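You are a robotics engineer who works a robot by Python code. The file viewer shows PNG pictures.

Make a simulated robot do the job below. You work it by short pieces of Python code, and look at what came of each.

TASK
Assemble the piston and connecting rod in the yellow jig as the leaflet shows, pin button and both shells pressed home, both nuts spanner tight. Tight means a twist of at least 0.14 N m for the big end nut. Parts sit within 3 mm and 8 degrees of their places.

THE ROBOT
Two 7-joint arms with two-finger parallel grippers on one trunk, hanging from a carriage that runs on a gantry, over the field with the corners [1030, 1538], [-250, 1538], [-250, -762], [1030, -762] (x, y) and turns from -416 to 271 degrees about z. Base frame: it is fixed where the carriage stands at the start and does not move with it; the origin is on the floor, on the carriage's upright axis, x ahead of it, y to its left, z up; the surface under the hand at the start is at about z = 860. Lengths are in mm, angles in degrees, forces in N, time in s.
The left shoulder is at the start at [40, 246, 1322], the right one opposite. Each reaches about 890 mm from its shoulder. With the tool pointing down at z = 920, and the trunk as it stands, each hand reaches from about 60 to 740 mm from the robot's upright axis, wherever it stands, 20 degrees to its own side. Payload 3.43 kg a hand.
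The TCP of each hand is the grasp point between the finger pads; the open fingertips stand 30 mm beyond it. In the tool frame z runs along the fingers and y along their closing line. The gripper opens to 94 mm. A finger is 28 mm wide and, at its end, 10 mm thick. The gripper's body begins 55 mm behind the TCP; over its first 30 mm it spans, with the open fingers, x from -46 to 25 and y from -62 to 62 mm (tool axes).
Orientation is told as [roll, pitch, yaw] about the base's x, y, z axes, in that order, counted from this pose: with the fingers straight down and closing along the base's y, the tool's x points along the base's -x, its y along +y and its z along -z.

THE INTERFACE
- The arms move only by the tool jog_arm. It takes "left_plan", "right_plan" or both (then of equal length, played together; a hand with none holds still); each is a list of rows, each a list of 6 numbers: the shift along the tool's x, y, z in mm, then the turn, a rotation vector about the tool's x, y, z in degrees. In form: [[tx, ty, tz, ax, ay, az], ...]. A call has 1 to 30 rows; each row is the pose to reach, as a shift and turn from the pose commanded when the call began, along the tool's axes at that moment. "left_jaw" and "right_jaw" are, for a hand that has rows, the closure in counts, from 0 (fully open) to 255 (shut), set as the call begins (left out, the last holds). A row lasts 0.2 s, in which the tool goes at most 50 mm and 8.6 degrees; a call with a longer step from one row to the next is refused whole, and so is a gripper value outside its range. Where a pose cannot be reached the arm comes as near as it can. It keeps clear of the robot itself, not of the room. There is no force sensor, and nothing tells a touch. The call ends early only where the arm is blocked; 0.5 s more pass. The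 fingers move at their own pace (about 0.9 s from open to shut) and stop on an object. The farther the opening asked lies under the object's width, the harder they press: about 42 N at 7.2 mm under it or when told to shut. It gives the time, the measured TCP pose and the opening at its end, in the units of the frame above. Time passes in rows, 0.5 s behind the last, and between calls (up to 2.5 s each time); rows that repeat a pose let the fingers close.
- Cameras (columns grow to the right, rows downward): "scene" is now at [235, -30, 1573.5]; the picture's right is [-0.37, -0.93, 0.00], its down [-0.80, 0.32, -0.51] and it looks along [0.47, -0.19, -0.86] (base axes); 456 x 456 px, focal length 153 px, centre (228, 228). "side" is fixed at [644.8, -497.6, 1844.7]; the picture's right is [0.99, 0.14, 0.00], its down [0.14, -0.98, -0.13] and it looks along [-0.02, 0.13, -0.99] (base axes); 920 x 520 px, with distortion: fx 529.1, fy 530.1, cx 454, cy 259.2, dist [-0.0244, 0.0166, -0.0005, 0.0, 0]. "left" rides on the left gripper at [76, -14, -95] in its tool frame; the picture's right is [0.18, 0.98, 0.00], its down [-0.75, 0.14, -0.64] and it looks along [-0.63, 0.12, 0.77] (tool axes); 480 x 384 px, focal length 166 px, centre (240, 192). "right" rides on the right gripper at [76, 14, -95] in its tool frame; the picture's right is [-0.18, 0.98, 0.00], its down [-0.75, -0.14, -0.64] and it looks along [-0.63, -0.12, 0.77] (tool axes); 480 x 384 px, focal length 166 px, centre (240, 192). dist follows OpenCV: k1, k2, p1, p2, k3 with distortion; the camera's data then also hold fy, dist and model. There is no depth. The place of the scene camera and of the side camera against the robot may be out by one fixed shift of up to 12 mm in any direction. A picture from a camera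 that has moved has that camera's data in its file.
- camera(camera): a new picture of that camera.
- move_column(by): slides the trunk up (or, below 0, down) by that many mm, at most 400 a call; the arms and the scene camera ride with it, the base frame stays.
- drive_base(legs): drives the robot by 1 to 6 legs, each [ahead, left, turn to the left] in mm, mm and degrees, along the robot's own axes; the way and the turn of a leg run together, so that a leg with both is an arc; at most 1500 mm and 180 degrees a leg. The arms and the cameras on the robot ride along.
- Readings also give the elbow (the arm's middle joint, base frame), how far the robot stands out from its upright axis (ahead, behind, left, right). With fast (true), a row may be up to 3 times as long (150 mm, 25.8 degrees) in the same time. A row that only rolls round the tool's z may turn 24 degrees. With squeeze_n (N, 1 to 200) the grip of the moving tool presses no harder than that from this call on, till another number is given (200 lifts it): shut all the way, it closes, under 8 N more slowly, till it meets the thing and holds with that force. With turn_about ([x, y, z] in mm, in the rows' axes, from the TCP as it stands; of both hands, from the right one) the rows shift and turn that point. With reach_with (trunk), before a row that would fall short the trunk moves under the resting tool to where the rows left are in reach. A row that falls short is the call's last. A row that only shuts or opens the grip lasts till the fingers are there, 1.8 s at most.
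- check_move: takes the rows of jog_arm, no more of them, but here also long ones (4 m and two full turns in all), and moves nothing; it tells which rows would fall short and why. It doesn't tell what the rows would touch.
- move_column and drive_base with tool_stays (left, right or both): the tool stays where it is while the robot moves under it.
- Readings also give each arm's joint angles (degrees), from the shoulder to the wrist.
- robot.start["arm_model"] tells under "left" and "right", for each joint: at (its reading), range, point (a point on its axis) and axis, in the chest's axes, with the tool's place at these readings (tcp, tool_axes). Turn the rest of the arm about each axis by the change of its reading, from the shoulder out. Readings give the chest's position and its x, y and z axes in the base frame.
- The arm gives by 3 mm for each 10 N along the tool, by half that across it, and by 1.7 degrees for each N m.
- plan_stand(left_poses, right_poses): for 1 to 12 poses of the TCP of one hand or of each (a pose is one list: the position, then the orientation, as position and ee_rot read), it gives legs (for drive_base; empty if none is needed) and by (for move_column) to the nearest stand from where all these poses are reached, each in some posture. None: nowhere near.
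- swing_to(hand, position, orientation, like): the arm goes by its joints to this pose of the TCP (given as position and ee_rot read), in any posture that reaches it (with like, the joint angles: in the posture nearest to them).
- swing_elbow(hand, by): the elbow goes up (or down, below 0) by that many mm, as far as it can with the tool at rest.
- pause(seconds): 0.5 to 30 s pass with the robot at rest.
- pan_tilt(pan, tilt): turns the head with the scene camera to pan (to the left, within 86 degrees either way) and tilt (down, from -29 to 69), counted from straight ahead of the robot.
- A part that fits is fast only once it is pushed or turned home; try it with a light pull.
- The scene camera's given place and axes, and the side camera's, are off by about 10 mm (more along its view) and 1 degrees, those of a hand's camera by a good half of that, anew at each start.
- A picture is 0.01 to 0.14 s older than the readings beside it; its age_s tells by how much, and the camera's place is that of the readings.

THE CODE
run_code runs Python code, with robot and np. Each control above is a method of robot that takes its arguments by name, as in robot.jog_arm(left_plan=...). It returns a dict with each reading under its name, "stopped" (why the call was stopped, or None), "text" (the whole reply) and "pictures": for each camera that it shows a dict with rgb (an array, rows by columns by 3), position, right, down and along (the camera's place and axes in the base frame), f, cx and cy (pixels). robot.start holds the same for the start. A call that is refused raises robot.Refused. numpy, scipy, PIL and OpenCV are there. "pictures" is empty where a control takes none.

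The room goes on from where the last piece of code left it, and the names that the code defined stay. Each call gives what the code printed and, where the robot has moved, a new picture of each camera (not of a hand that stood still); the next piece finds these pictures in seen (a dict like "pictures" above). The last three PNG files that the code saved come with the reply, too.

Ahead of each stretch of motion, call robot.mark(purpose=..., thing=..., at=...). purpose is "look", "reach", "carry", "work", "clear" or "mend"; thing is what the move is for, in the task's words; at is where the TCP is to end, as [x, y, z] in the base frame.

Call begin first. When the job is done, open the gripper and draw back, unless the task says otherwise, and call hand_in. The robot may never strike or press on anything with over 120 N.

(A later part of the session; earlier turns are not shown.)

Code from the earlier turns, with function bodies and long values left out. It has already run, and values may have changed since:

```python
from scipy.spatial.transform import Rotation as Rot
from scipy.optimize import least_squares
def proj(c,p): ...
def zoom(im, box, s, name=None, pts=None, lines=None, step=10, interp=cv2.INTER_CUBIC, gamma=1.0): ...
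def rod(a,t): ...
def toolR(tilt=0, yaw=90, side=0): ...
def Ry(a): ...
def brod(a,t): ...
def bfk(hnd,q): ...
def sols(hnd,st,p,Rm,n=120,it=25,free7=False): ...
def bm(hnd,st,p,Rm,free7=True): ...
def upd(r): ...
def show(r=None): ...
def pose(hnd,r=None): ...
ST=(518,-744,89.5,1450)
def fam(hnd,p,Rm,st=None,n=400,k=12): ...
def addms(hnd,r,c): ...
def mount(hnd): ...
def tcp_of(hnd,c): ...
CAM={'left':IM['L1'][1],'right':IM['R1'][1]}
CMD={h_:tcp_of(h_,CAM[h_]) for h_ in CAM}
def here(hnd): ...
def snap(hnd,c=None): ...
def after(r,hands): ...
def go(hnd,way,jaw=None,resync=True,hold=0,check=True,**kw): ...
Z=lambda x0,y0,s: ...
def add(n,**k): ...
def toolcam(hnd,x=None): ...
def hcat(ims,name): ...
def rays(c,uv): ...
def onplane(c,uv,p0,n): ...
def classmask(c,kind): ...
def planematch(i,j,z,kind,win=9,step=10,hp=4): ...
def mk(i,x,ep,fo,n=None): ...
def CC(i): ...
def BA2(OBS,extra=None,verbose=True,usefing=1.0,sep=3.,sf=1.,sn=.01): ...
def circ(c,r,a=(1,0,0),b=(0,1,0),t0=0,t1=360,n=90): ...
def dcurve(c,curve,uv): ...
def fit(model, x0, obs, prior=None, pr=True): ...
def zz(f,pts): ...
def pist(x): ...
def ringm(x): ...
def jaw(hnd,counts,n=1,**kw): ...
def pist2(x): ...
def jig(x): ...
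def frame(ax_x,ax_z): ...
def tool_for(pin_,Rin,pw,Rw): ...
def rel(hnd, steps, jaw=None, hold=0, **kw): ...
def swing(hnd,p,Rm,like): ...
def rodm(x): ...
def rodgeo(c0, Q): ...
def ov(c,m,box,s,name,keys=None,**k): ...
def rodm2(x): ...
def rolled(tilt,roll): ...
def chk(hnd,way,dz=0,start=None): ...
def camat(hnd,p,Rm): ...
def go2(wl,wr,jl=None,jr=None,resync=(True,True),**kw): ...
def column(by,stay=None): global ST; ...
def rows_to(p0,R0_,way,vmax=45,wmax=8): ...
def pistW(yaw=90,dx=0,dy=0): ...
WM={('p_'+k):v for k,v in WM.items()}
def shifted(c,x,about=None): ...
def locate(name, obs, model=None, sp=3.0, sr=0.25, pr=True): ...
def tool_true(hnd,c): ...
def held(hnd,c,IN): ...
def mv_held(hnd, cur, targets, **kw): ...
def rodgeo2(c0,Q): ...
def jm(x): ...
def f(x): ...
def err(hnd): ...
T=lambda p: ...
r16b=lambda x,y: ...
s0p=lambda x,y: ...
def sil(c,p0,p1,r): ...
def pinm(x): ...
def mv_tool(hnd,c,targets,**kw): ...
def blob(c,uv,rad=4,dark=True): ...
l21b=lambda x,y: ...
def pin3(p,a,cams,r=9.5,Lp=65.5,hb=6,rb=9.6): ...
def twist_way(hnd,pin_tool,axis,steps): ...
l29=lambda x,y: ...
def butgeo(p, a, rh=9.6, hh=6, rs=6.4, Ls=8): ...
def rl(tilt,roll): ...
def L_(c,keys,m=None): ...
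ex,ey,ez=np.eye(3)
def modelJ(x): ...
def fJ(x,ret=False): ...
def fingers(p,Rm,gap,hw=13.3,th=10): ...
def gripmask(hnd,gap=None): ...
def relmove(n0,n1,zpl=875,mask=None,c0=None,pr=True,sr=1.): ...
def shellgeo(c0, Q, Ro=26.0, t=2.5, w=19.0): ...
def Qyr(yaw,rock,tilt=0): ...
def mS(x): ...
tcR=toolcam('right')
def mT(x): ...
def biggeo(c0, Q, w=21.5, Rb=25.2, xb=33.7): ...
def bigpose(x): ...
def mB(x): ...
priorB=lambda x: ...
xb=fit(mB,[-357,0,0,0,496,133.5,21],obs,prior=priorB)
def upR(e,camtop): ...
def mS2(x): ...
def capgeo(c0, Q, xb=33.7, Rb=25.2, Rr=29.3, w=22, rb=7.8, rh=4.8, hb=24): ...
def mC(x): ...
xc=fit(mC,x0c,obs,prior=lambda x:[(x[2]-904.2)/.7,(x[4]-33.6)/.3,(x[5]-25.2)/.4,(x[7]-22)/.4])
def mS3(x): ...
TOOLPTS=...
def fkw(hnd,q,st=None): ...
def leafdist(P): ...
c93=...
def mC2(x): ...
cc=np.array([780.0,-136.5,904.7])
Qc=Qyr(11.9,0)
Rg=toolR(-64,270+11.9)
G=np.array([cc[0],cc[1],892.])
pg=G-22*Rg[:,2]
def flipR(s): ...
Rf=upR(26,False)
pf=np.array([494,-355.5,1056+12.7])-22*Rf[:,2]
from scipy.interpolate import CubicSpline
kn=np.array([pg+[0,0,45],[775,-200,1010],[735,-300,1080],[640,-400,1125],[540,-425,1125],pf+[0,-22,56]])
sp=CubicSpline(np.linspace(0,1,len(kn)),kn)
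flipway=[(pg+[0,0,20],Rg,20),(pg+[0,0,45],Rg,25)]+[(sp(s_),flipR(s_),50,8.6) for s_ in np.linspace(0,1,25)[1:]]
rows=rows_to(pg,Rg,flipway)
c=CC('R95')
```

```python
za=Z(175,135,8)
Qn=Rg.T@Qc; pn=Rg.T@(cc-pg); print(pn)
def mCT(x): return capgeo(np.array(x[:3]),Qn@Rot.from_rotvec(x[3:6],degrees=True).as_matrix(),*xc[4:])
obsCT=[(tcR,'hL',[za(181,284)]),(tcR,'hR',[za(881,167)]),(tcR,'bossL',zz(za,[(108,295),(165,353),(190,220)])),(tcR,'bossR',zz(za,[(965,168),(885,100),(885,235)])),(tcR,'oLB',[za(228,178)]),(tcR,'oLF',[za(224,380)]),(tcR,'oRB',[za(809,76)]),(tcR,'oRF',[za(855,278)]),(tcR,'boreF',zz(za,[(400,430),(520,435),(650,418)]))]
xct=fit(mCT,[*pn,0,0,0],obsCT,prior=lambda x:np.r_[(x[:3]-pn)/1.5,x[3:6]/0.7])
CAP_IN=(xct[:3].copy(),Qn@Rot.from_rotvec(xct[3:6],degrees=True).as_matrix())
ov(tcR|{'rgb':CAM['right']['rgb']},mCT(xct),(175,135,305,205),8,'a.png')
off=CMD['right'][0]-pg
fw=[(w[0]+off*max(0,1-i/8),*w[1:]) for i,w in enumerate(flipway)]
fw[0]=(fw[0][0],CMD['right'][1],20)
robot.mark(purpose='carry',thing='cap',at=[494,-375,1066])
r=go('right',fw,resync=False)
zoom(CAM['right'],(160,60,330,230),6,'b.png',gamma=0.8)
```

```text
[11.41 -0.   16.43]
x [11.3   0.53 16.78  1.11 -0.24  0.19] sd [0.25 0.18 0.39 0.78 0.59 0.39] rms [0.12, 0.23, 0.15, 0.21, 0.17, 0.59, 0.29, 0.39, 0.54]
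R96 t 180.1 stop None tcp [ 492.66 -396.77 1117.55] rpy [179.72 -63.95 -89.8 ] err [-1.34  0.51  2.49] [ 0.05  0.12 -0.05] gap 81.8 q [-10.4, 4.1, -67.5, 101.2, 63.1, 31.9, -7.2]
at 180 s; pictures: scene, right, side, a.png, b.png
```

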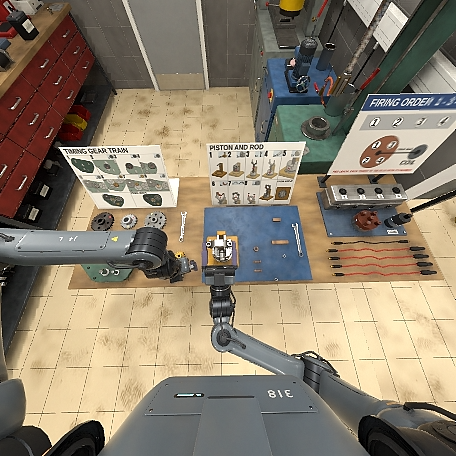

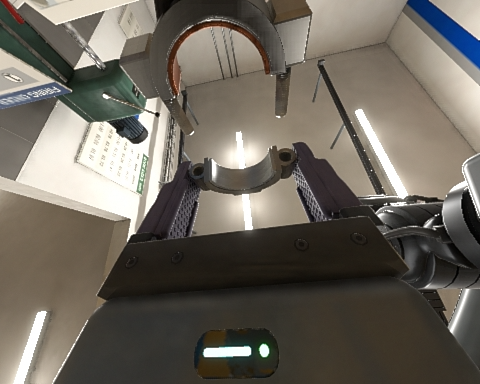

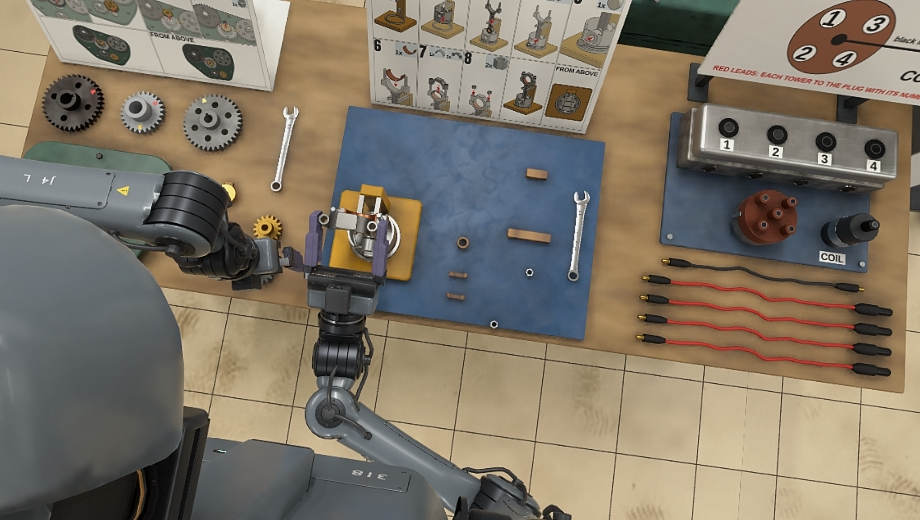

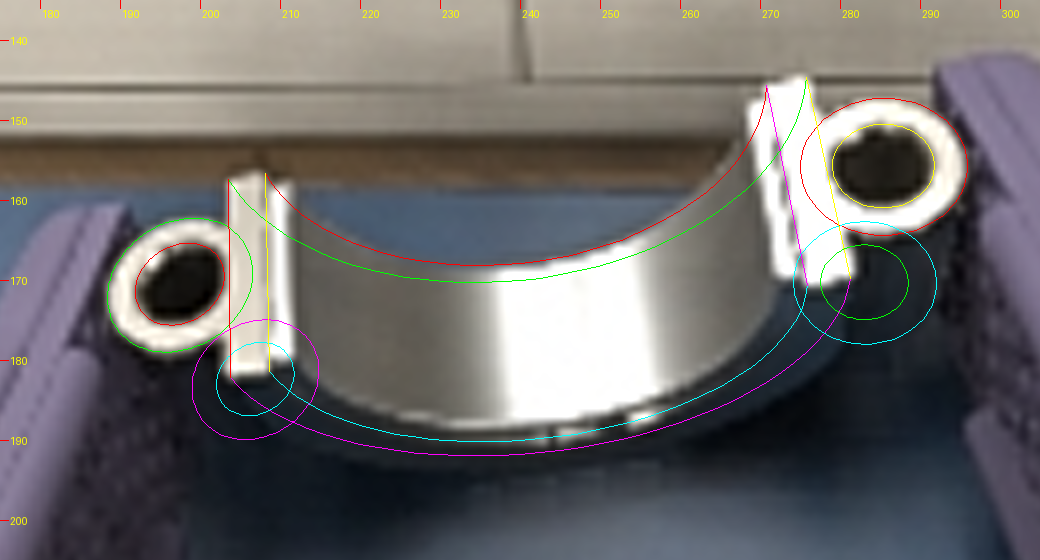

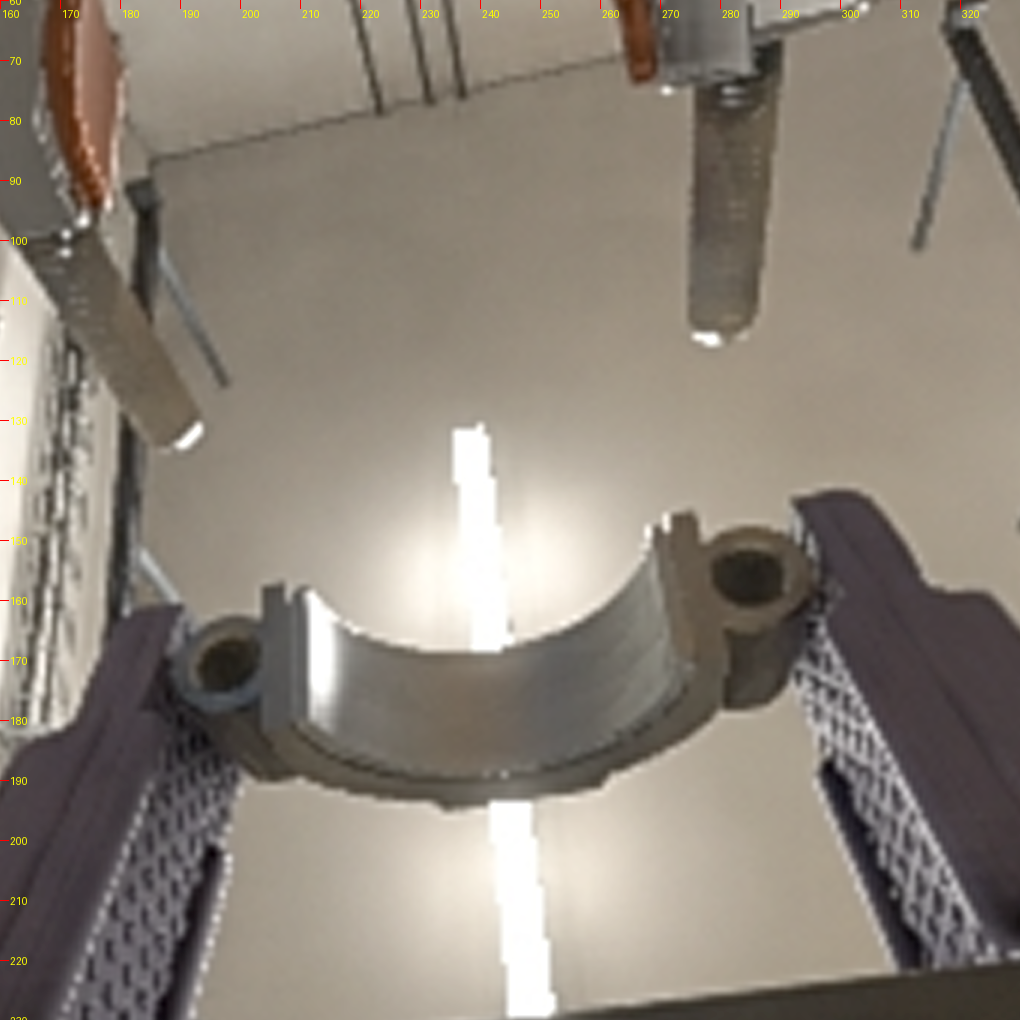

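```python
c96=CC('R96'); ns=snap('side'); print(ns)
zoom(c96,(110,0,320,145),4.8,'a.png',gamma=0.7,lines=L_(c96,['be_boltL','be_boltR','be_boreF','be_topL','be_topR']))
cs=CC(ns); zoom(cs,(305,195,395,245),11,'b.png',gamma=0.9,pts=[proj(cs,WM[k])[0] for k in ['be_tipL','be_tipR']])
```

```text
S4
at 180 s; pictures: a.png, b.png
```

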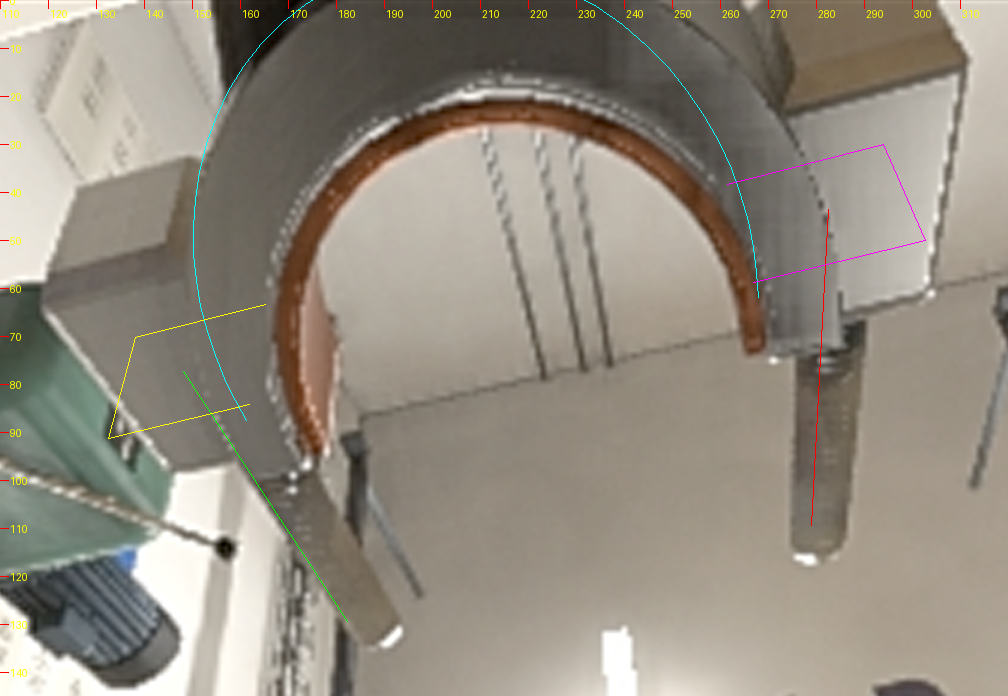

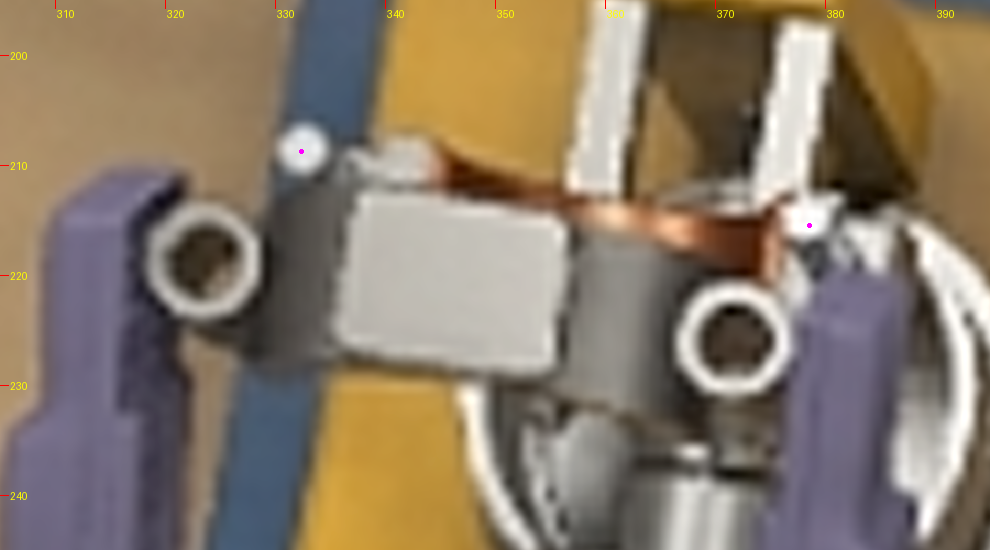

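```python
za=Z(110,0,4.8); zs=Z(305,195,11); zb=Z(160,60,6)
def biggeo2(c0,Q,xb=33.45,Lb=36,rb=3.8,cam=None,hw=40.8,hb=17.3):
    m=biggeo(c0,Q,w=22,Rb=24.7,xb=xb); T=lambda p:np.array(p,float)@Q.T+c0; th=np.linspace(0,np.pi,40)
    m['shF']=T(np.c_[22.3*np.cos(th),np.full(40,-10),-22.3*np.sin(th)])
    for sx,k in((1,'R'),(-1,'L')):
        m['tip'+k]=T([[sx*xb,0,Lb]]); m['tipc'+k]=T(circ(np.array([sx*xb,0,Lb-.6]),rb,ex,ey))
        m['cF'+k]=T([[sx*hw,-8.5,0]]); m['dF'+k]=T([[sx*hw,-8.5,-hb]])
        if cam is not None:
            s1,s2=sil(cam,T([sx*xb,0,0]),T([sx*xb,0,Lb]),rb); 
            if proj(cam,s1)[:,0].mean()>proj(cam,s2)[:,0].mean(): s1,s2=s2,s1
            m['sa'+k],m['sb'+k]=s1,s2
    return m
def jointfit(c,obsH,obsS,x0,cs,pr=True,sp_=6.):
    def parts(x):
        c2=shifted(c,x[:6]); cb,Qb=bigpose(x[6:12]); m=biggeo2(cb,Qb,Lb=x[12],rb=x[13],cam=c2,hw=x[14])
        pc,Qc_=held('right',c2,CAP_IN); g=capgeo(pc,Qc_,*xc[4:10],x[15]); m.update({'cap_'+k:v for k,v in g.items()})
        return c2,m,(cb,Qb),(pc,Qc_)
    def f(x):
        c2,m,_,_=parts(x)
        return np.concatenate([dcurve(c2,m[k],uv)/.4 for k,uv in obsH]+[dcurve(cs,m[k],uv)/.2 for k,uv in obsS]+[x[:3]/sp_,x[3:6]/.7,priorB(x[6:12]),[(x[12]-36)/.7,(x[13]-3.85)/.2,(x[14]-40.8)/.4,(x[15]-22)/.8]])
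    s_=least_squares(f,x0,loss='soft_l1'); c2,m,B_,C_=parts(s_.x)
    if pr:
        print('x',s_.x.round(2)); print('rms',[round(float(np.sqrt((dcurve(c2,m[k],uv)**2).mean())),2) for k,uv in obsH],[dcurve(cs,m[k],uv).round(2).tolist() for k,uv in obsS])
        F=np.diag([-1,1,-1.]); print('rod',B_[0],Rot.from_matrix(B_[1]).as_rotvec(degrees=True),'cap in rod',B_[1].T@(C_[0]-B_[0]),Rot.from_matrix(B_[1].T@C_[1]@F).as_rotvec(degrees=True))
    return s_.x,c2,m,B_,C_
obsH=[('saL',zz(zb,[(696,110),(690,290)])),('sbL',zz(zb,[(776,110),(760,290)])),('tipcL',zz(zb,[(722,345)])),('saR',zz(zb,[(60,310),(145,425)])),('sbR',zz(zb,[(120,280),(190,398)])),('tipcR',zz(zb,[(185,445)])),
      ('cFL',[za(932,294)]),('dFL',[za(968,60)]),('cFR',[za(172,470)]),('dFR',[za(42,283)]),('shF',zz(za,[(500,122),(305,260),(700,225)])),('boreF',zz(za,[(500,98),(274,320),(740,245)]))]
obsS=[('tipL',[zs(302,149)]),('tipR',[zs(808,219)]),('cap_gR',[zs(204,260)]),('cap_gL',[zs(735,338)])]
xj=np.r_[np.zeros(6),xb[:6],36,3.85,40.8,22]
xj,c96l,m96,B_,C_=jointfit(c96,obsH,obsS,xj,cs)
ov(c96l,m96,(110,0,320,205),4.8,'a.png',gamma=0.7,keys=['saL','sbL','saR','sbR','tipcL','tipcR','boreF','shF','topL','topR','cap_holeL','cap_holeR','cap_boreF'])
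```

```text
x [   1.35   -3.09   -5.76   -0.55    0.16   -0.12 -356.94   -0.5    -0.76    0.53  495.86  133.6    35.86    3.65   41.03   22.01]
rms [0.1, 0.24, 0.01, 0.67, 0.54, 0.05, 1.04, 0.14, 0.37, 2.95, 0.7, 2.15] [[-0.11, -0.06], [0.02, 0.21], [0.1, 0.04], [-0.03, -0.15]]
rod [ 494.67 -355.18 1056.08] [-0.76 -0.51  0.52] cap in rod [ -0.5  -24.34  51.9 ] [-0.85  0.57 -0.87]
at 180 s; pictures: a.png
```

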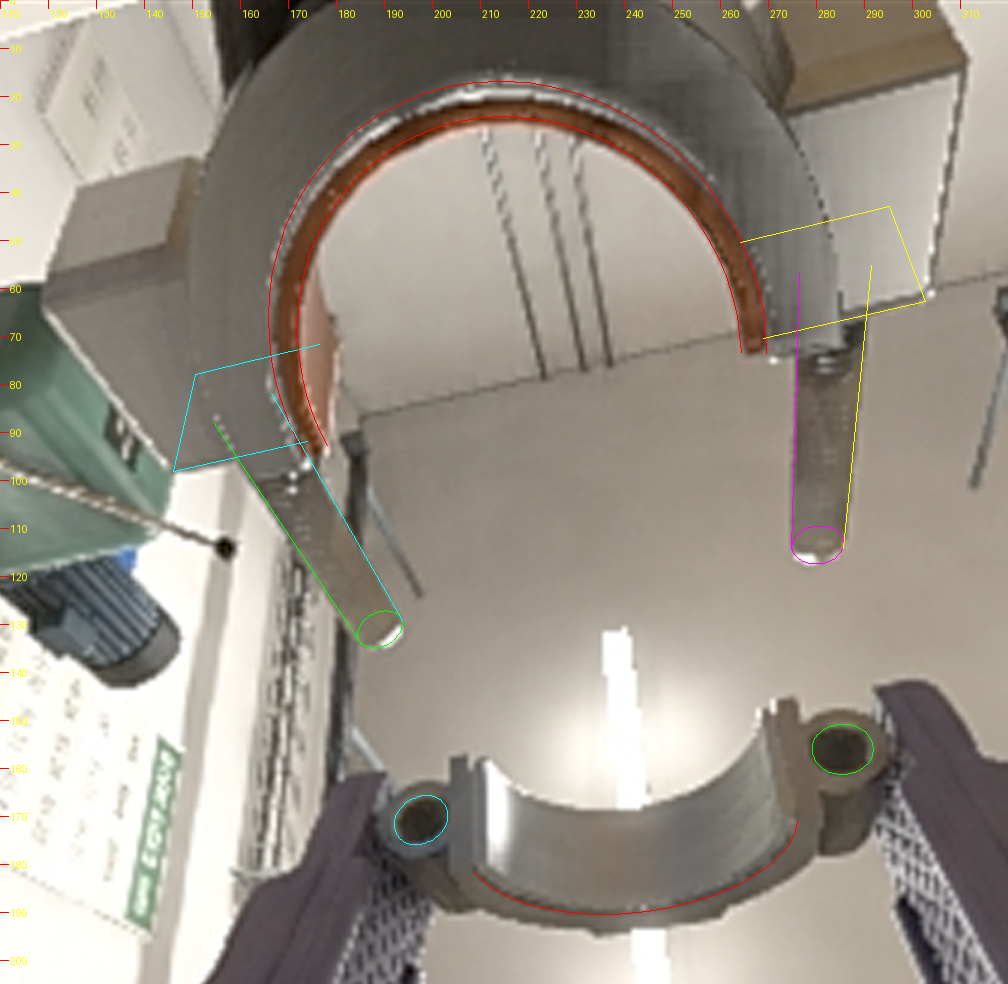

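```python
Fm=np.diag([-1,1,-1.]); cb,Qb=B_
r=mv_held('right',C_,[(cb+Qb@[0,-4,46],Qb@Fm,12),(cb+Qb@[0,0,41],Qb@Fm,4)],tool=tool_true('right',c96l))
c97=CC('R97'); ns=snap('side'); cs=CC(ns)
zoom(c97,(140,70,320,205),5.6,'a.png',gamma=0.6)
zoom(cs,(305,190,395,240),11,'b.png',gamma=0.9,pts=[proj(cs,m96[k])[0] for k in ['tipL','tipR']]+[proj(cs,(cb+Qb@[sx*33.45,0,63])[None])[0] for sx in(1,-1)])
```

```text
R97 t 181.1 stop None tcp [ 494.22 -372.84 1105.3 ] rpy [-178.06  -63.13  -90.99] err [-0.45  0.26  1.75] [ 0.01 -0.32 -0.15] gap 81.8 q [-7.4, 3.9, -65.7, 97.3, 62.5, 31.1, -4.2]
at 181 s; pictures: scene, right, side, a.png, b.png
```

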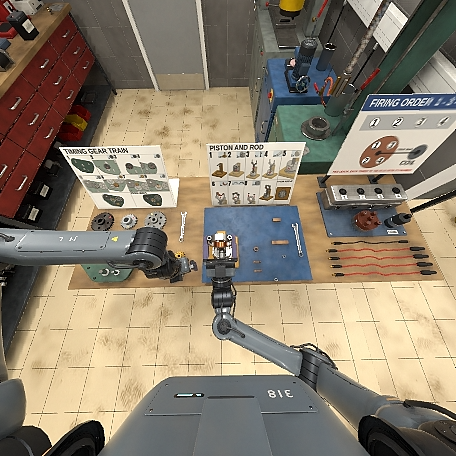

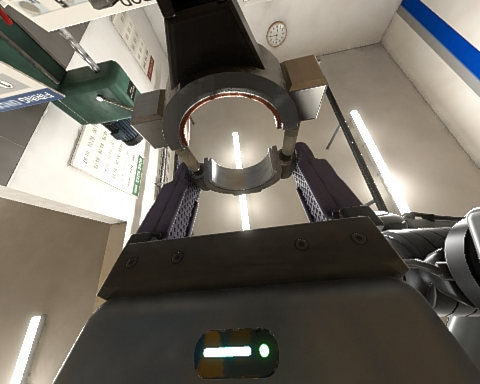

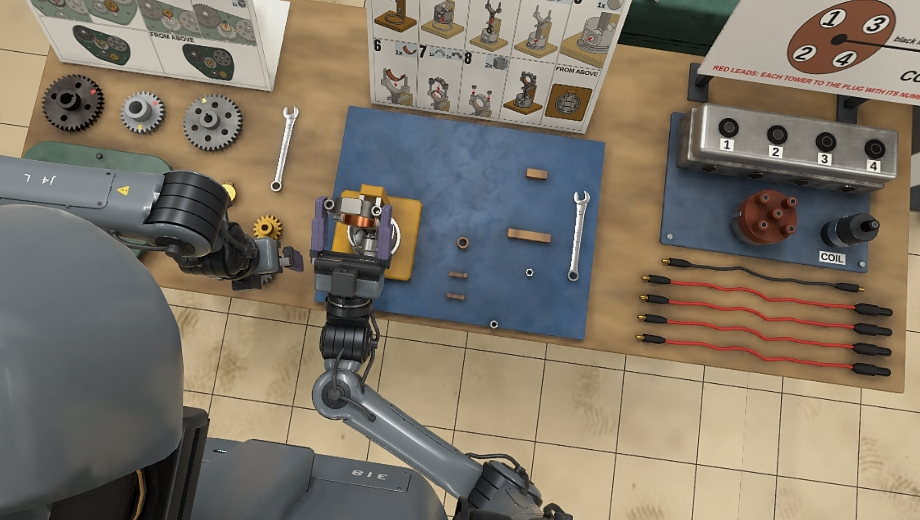

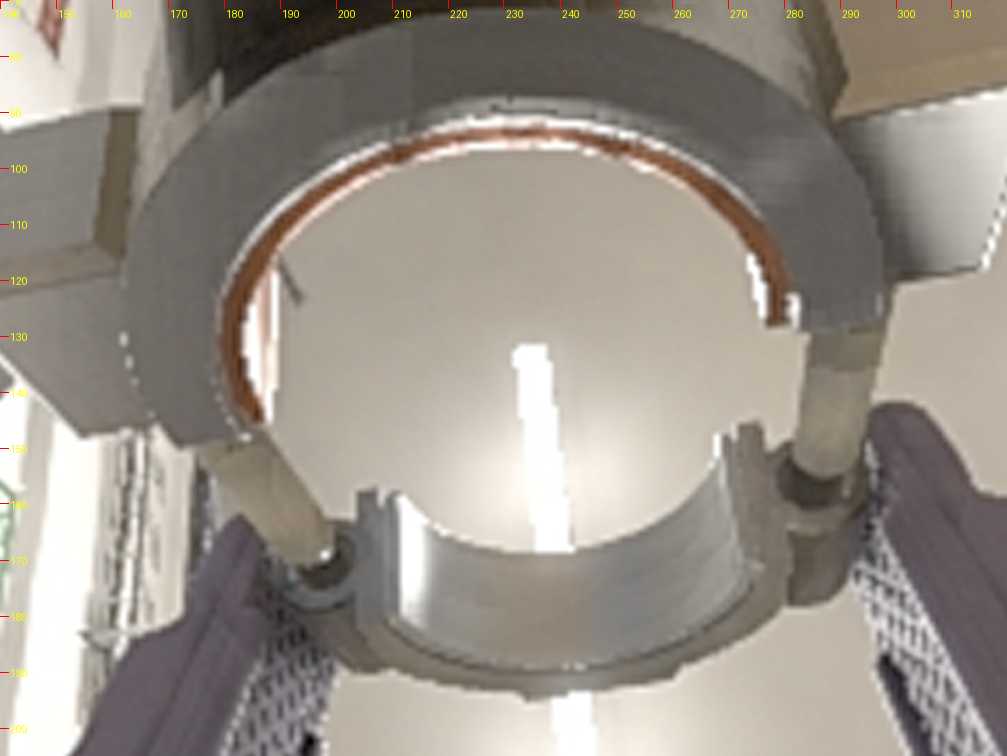

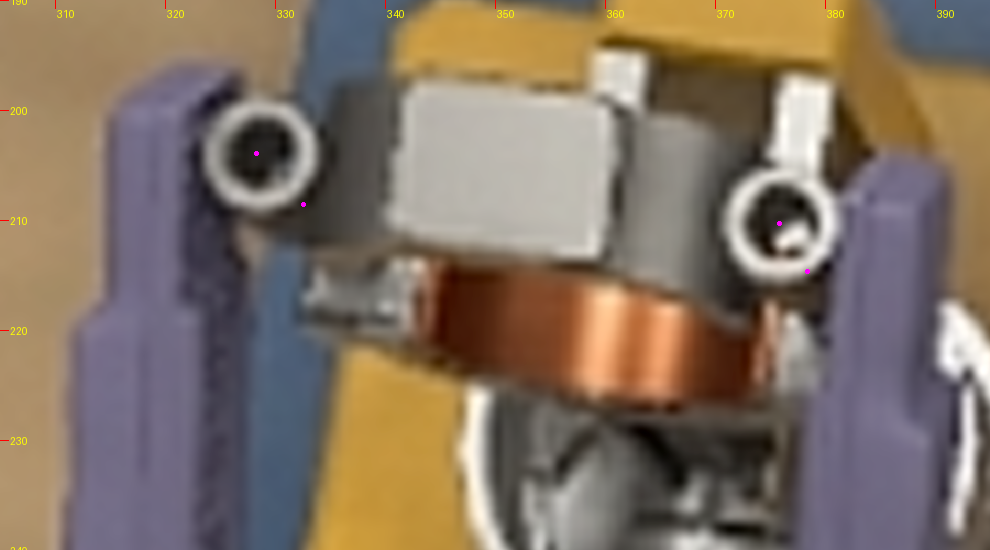

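```python
za=Z(140,70,5.6); zs2=Z(305,190,11)
obsH=[('saL',zz(za,[(805,350),(795,440)])),('sbL',zz(za,[(883,350),(864,440)])),('tipcL',zz(za,[(822,479)])),('saR',zz(za,[(217,478),(275,550)])),('sbR',zz(za,[(280,445),(325,525)])),('tipcR',zz(za,[(313,566)])),
      ('cFL',[za(985,268)]),('cFR',[za(80,437)])]
obsS2=[('tipL',[zs(302,149)]),('tipR',[zs(808,219)]),('cap_gR',[zs2(261,155)]),('cap_gL',[zs2(781,224)])]
xj,c97l,m97,B_,C_=jointfit(c97,obsH,obsS2,xj,cs)
ov(c97l,m97,(160,120,310,195),6.6,'a.png',gamma=0.6,keys=['saL','sbL','saR','sbR','tipcL','tipcR','cap_holeL','cap_holeR'])
```

```text
x [   1.4    -2.16   -4.71   -0.14    0.02   -0.06 -356.38   -0.51   -0.5     0.12  495.9   133.65   36.05    3.91   41.     21.77]
rms [0.23, 0.28, 0.08, 0.19, 0.93, 0.03, 0.06, 0.02] [[-0.1, -0.0], [0.07, -0.05], [0.1, -0.0], [-0.08, 0.04]]
rod [ 494.71 -355.22 1056.14] [-0.5  -0.51  0.12] cap in rod [ 0.64  0.17 41.76] [ 0.12 -0.58  0.36]
at 181 s; pictures: a.png
```

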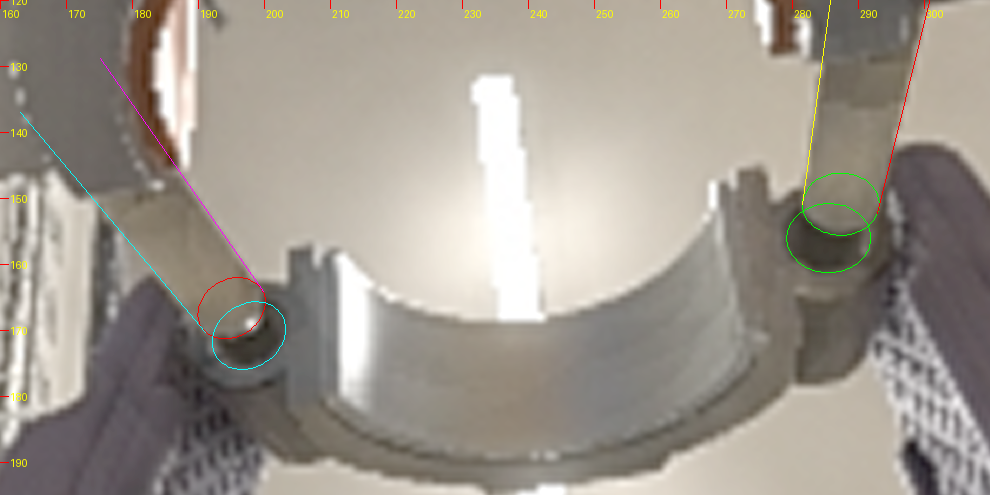

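```python
cb,Qb=B_
r=mv_held('right',C_,[(cb+Qb@[0,0,38.5],Qb@Fm,4),(cb+Qb@[0,0,31],Qb@Fm,3)],tool=tool_true('right',c97l))
c98=CC('R98'); ns=snap('side'); cs=CC(ns)
zoom(c98,(140,80,320,205),5.6,'a.png',gamma=0.6)
zoom(cs,(305,190,395,240),11,'b.png',gamma=0.9,pts=[proj(cs,(cb+Qb@[sx*33.45,0,52.8])[None])[0] for sx in(1,-1)])
```

```text
R98 t 182.4 stop None tcp [ 492.33 -372.1  1092.75] rpy [-179.22  -63.17  -90.05] err [-1.69  1.27 -0.07] [ 0.09 -0.37  0.13] gap 81.8 q [-7.9, 3.0, -64.9, 94.9, 62.6, 32.5, -2.2]
at 182 s; pictures: scene, right, side, a.png, b.png
```

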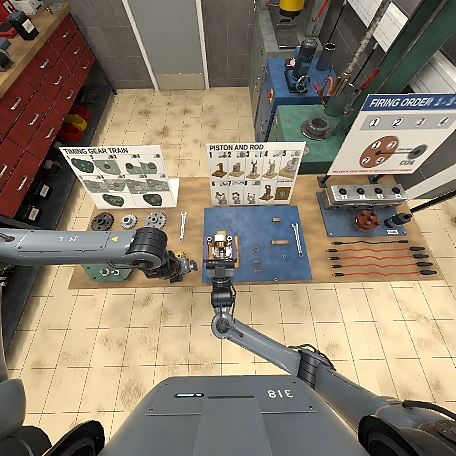

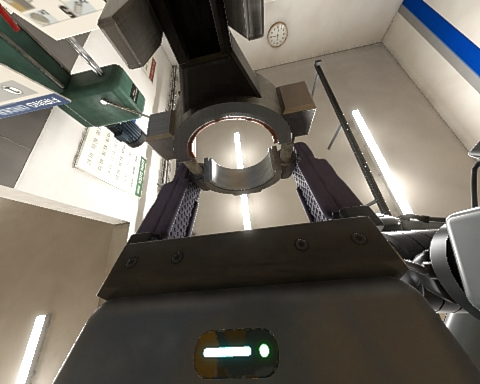

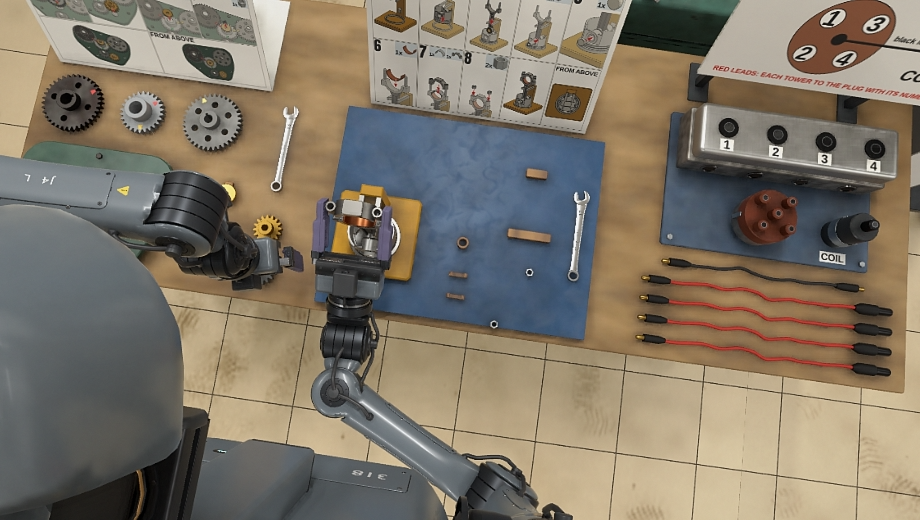

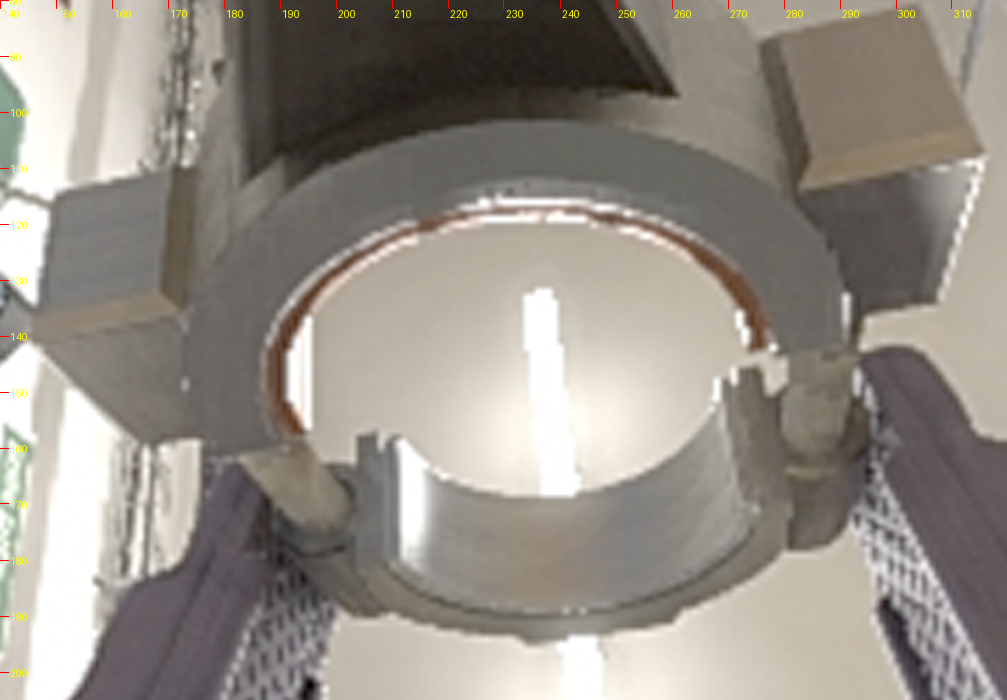

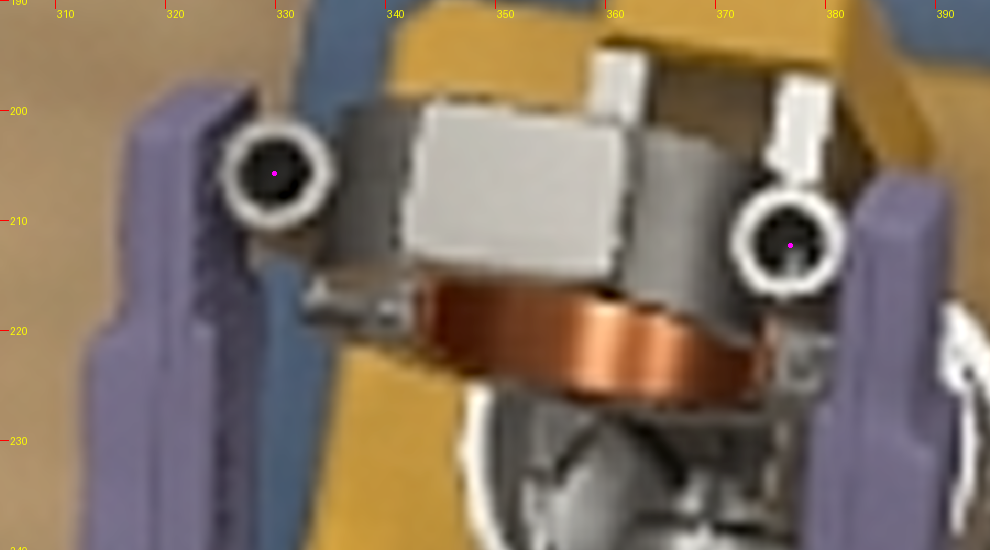

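```python
r=rel('right',[(Qb@[0,0,-23],4)])
c99=CC('R99'); ns=snap('side'); cs=CC(ns)
zoom(c99,(140,100,320,215),5.6,'a.png',gamma=0.6)
zoom(cs,(305,190,395,240),11,'b.png',gamma=0.9,pts=[proj(cs,(cb+Qb@[sx*33.45,0,36])[None])[0] for sx in(1,-1)])
```

```text
R99 t 184.0 stop None tcp [ 494.44 -373.68 1069.96] rpy [-179.71  -63.23  -89.7 ] err [ 0.22 -0.12  0.13] [ 0.03 -0.15  0.04] gap 81.8 q [-8.8, 1.6, -63.2, 90.1, 62.9, 35.5, 1.4]
at 184 s; pictures: scene, right, side, a.png, b.png
```

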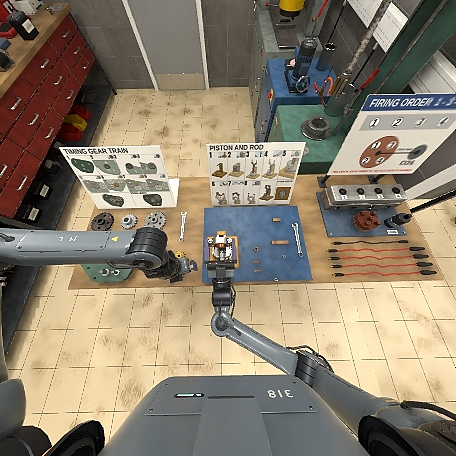

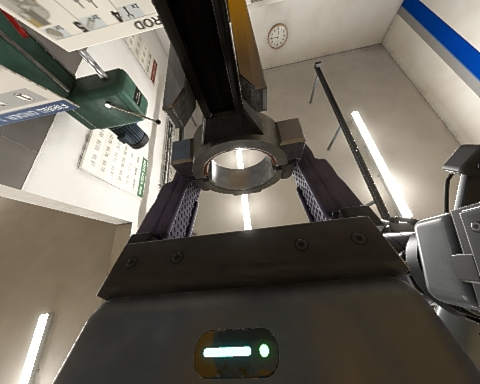

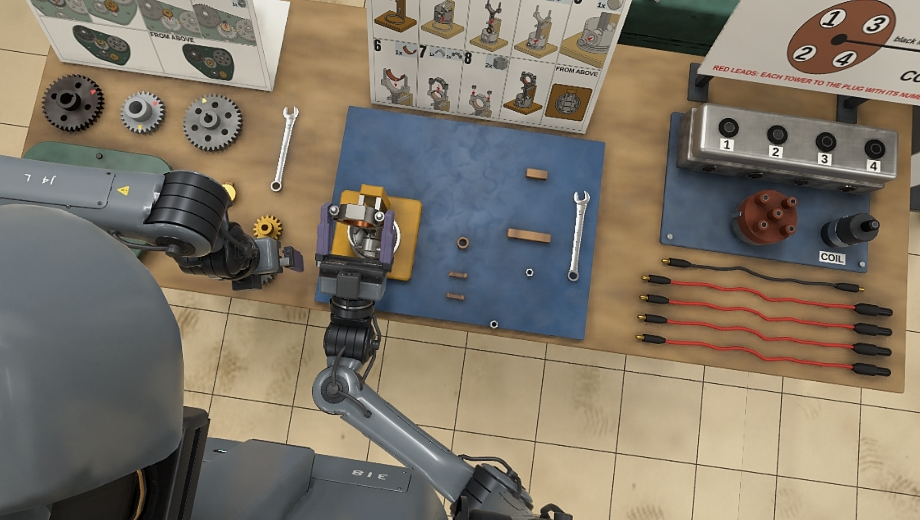

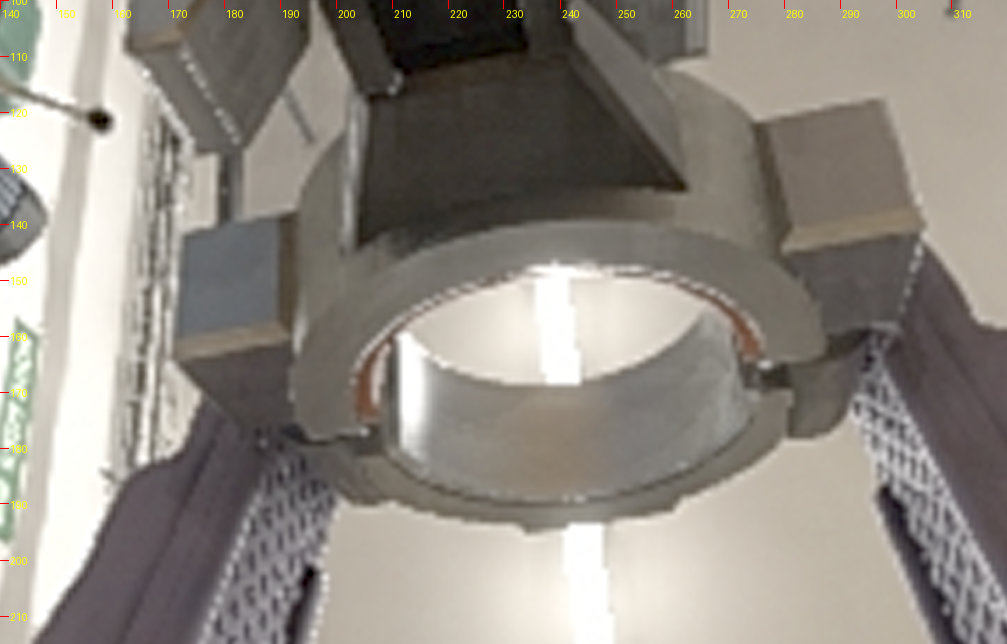

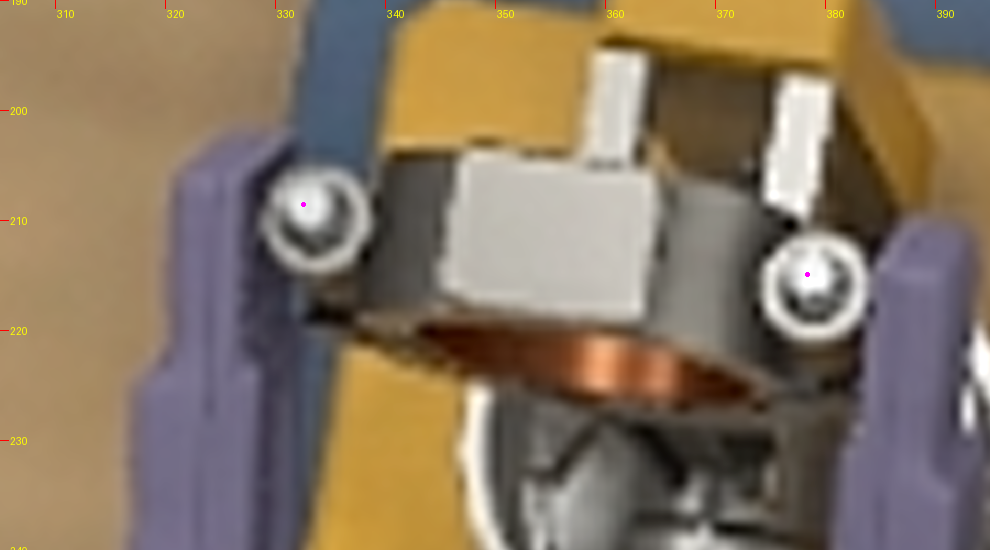

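```python
r=rel('right',[(Qb@[0,0,-3],3)])
robot.mark(purpose='clear',thing='cap',at=[494,-415,1075])
r=jaw('right',0)
ns=snap('side'); cs=CC(ns)
zoom(CAM['right'],(150,110,320,215),6,'a.png',gamma=0.6)
zoom(cs,(305,190,395,240),11,'b.png',gamma=0.9,pts=[proj(cs,(cb+Qb@[sx*33.45,0,36])[None])[0] for sx in(1,-1)])
```

```text
R100 t 184.4 stop None tcp [ 494.77 -374.02 1071.32] rpy [-179.47  -63.07  -90.06] err [ 0.52 -0.43  4.49] [ 0.19 -0.26 -0.11] gap 81.8 q [-8.8, 1.5, -63.0, 89.9, 63.0, 35.8, 1.5]
R101 t 185.3 stop None tcp [ 493.14 -374.24 1066.37] rpy [179.7  -63.02 -89.38] err [-1.11 -0.64 -0.45] [ 0.24  0.11 -0.16] gap 93.9 q [-9.0, 1.0, -62.8, 89.1, 63.2, 36.4, 2.2]
at 185 s; pictures: scene, right, side, a.png, b.png
```

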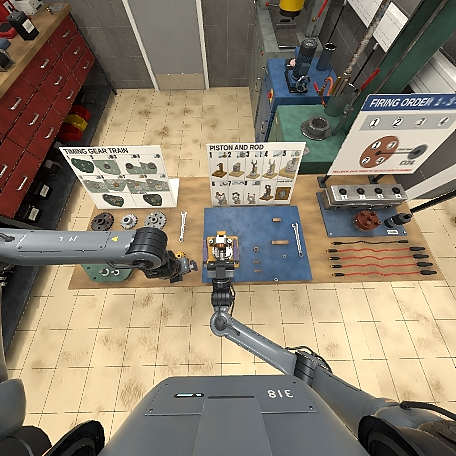

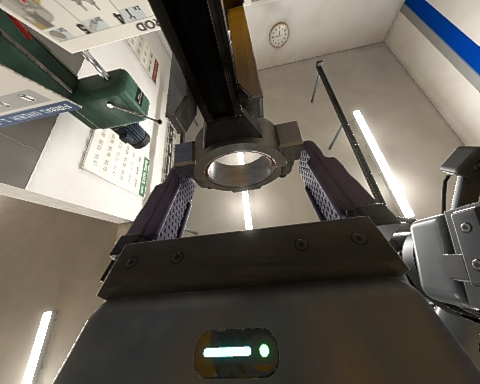

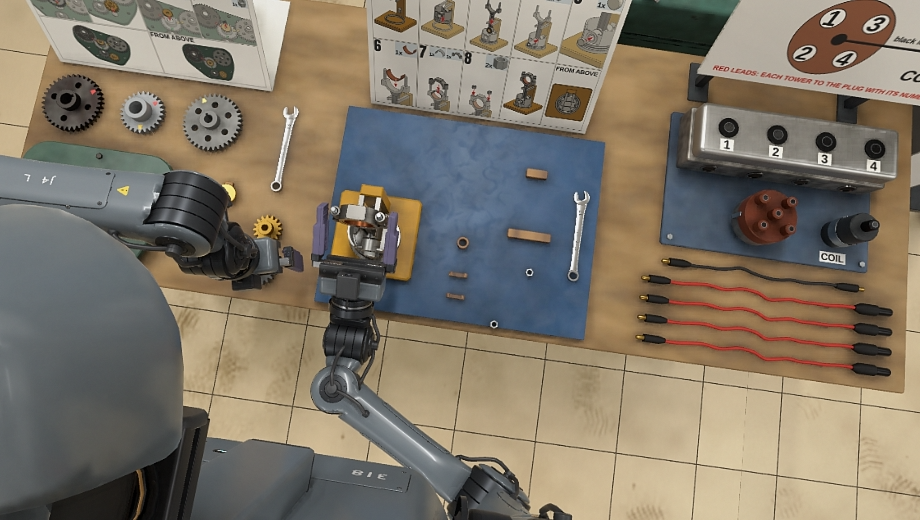

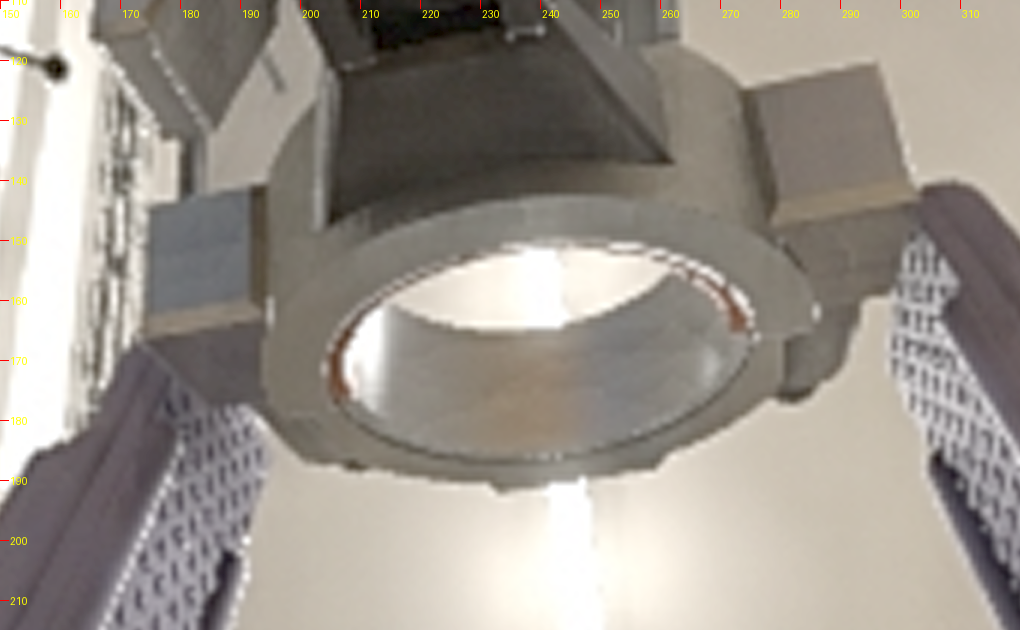

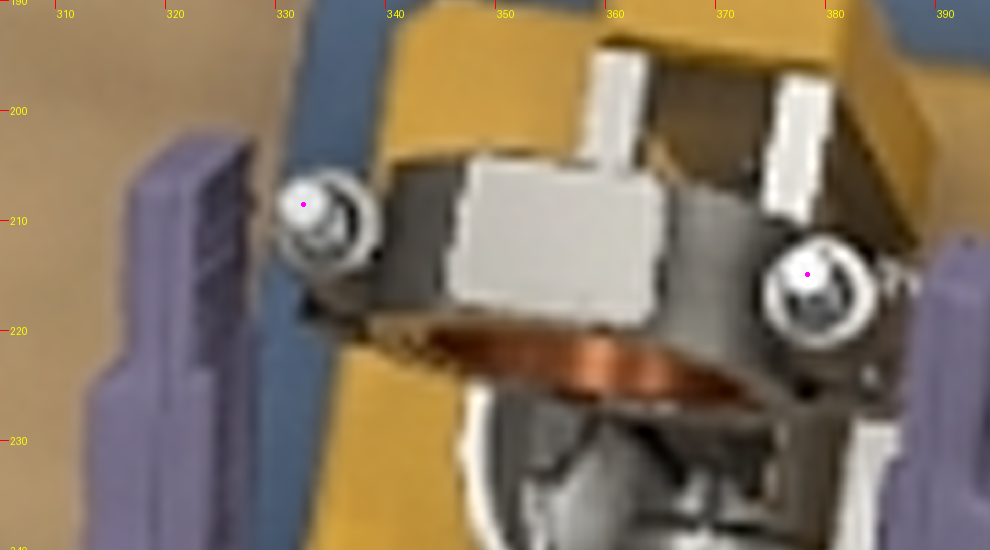

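```python
BL=cb+Qb@[-33.45,0,36]; BR=cb+Qb@[33.45,0,36]; print(BL,BR)
poses={'n1':(np.array([732,-480,903.]),toolR(0,30)),'n2':(np.array([784,-378,903.]),toolR(0,30)),'sp':(np.array([865,-300,901.]),toolR(0,90)),'bL':(BL+[0,0,48],toolR(0,0)),'bLlo':(BL+[0,0,22],toolR(0,0)),'bR':(BR+[0,0,48],toolR(0,0)),'spL':(BL+[-70,0,22],toolR(0,0)),'spF':(BL+[0,-70,22],toolR(0,0)),'spRF':(BR+[0,-70,22],toolR(0,0))}
print(list(poses))
for x,y in ((518,-744),(450,-744),(450,-700)):
    for z in (1560,1590,1620):
        st=(x,y,89.5,z); print(st,[bm('right',st,*v) for v in poses.values()])
ims=[]
for k,nm in (('R59','nut1'),('R61','nut1'),('R35','nut2'),('R36','nut2'),('R91','nut2')):
    c=CC(k); u,v=proj(c,np.atleast_2d(WM[nm]))[0]; ims.append(zoom(c,(u-18,v-18,u+18,v+18),10,None,gamma=.9))
hcat(ims,'a.png')
cs=CC(ns); hcat([zoom(cs,(u-9,v-9,u+9,v+9),22,None,step=5) for u,v in proj(cs,np.array([np.ravel(WM['nut1']),np.ravel(WM['nut2'])]))]+[zoom(cs,(562,262,586,286),16.5,None,step=5),zoom(cs,(570,186,594,210),16.5,None,step=5)],'b.png')
```

```text
[ 460.94 -354.98 1091.84] [ 527.84 -354.83 1092.44]
['n1', 'n2', 'sp', 'bL', 'bLlo', 'bR', 'spL', 'spF', 'spRF']
(518, -744, 89.5, 1560) [(45, 123), (39, -179), (40, 37), (18, -88), (18, -90), (24, -87), (9, -96), (16, -80), (19, -82)]
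(518, -744, 89.5, 1590) [(48, 126), (42, 114), (42, 45), (18, -90), (19, -95), (22, -92), (9, -104), (16, -81), (22, -82)]
(518, -744, 89.5, 1620) [(51, 132), (45, 174), (36, 23), (18, -94), (17, -98), (22, -96), (8, -114), (19, -88), (21, -85)]
(450, -744, 89.5, 1560) [(45, 175), (42, 174), (42, 29), (24, -88), (16, -85), (23, -93), (18, -90), (17, -82), (19, -84)]
(450, -744, 89.5, 1590) [(49, 174), (45, 172), (40, 18), (17, -86), (24, -94), (25, -96), (17, -96), (24, -83), (24, -89)]
(450, -744, 89.5, 1620) [(52, 169), (46, 165), (31, -16), (24, -93), (23, -99), (19, -96), (18, -99), (22, -86), (19, -91)]
(450, -700, 89.5, 1560) [(46, 169), (45, 175), (43, 105), (24, -80), (21, -85), (22, -85), (16, -85), (16, -75), (20, -77)]
(450, -700, 89.5, 1590) [(52, 166), (47, 170), (44, 100), (24, -83), (23, -86), (22, -89), (18, -88), (22, -77), (22, -83)]
(450, -700, 89.5, 1620) [(55, 163), (49, 167), (42, 21), (24, -87), (23, -90), (24, -94), (18, -91), (23, -81), (24, -88)]
at 185 s; pictures: a.png, b.png
```

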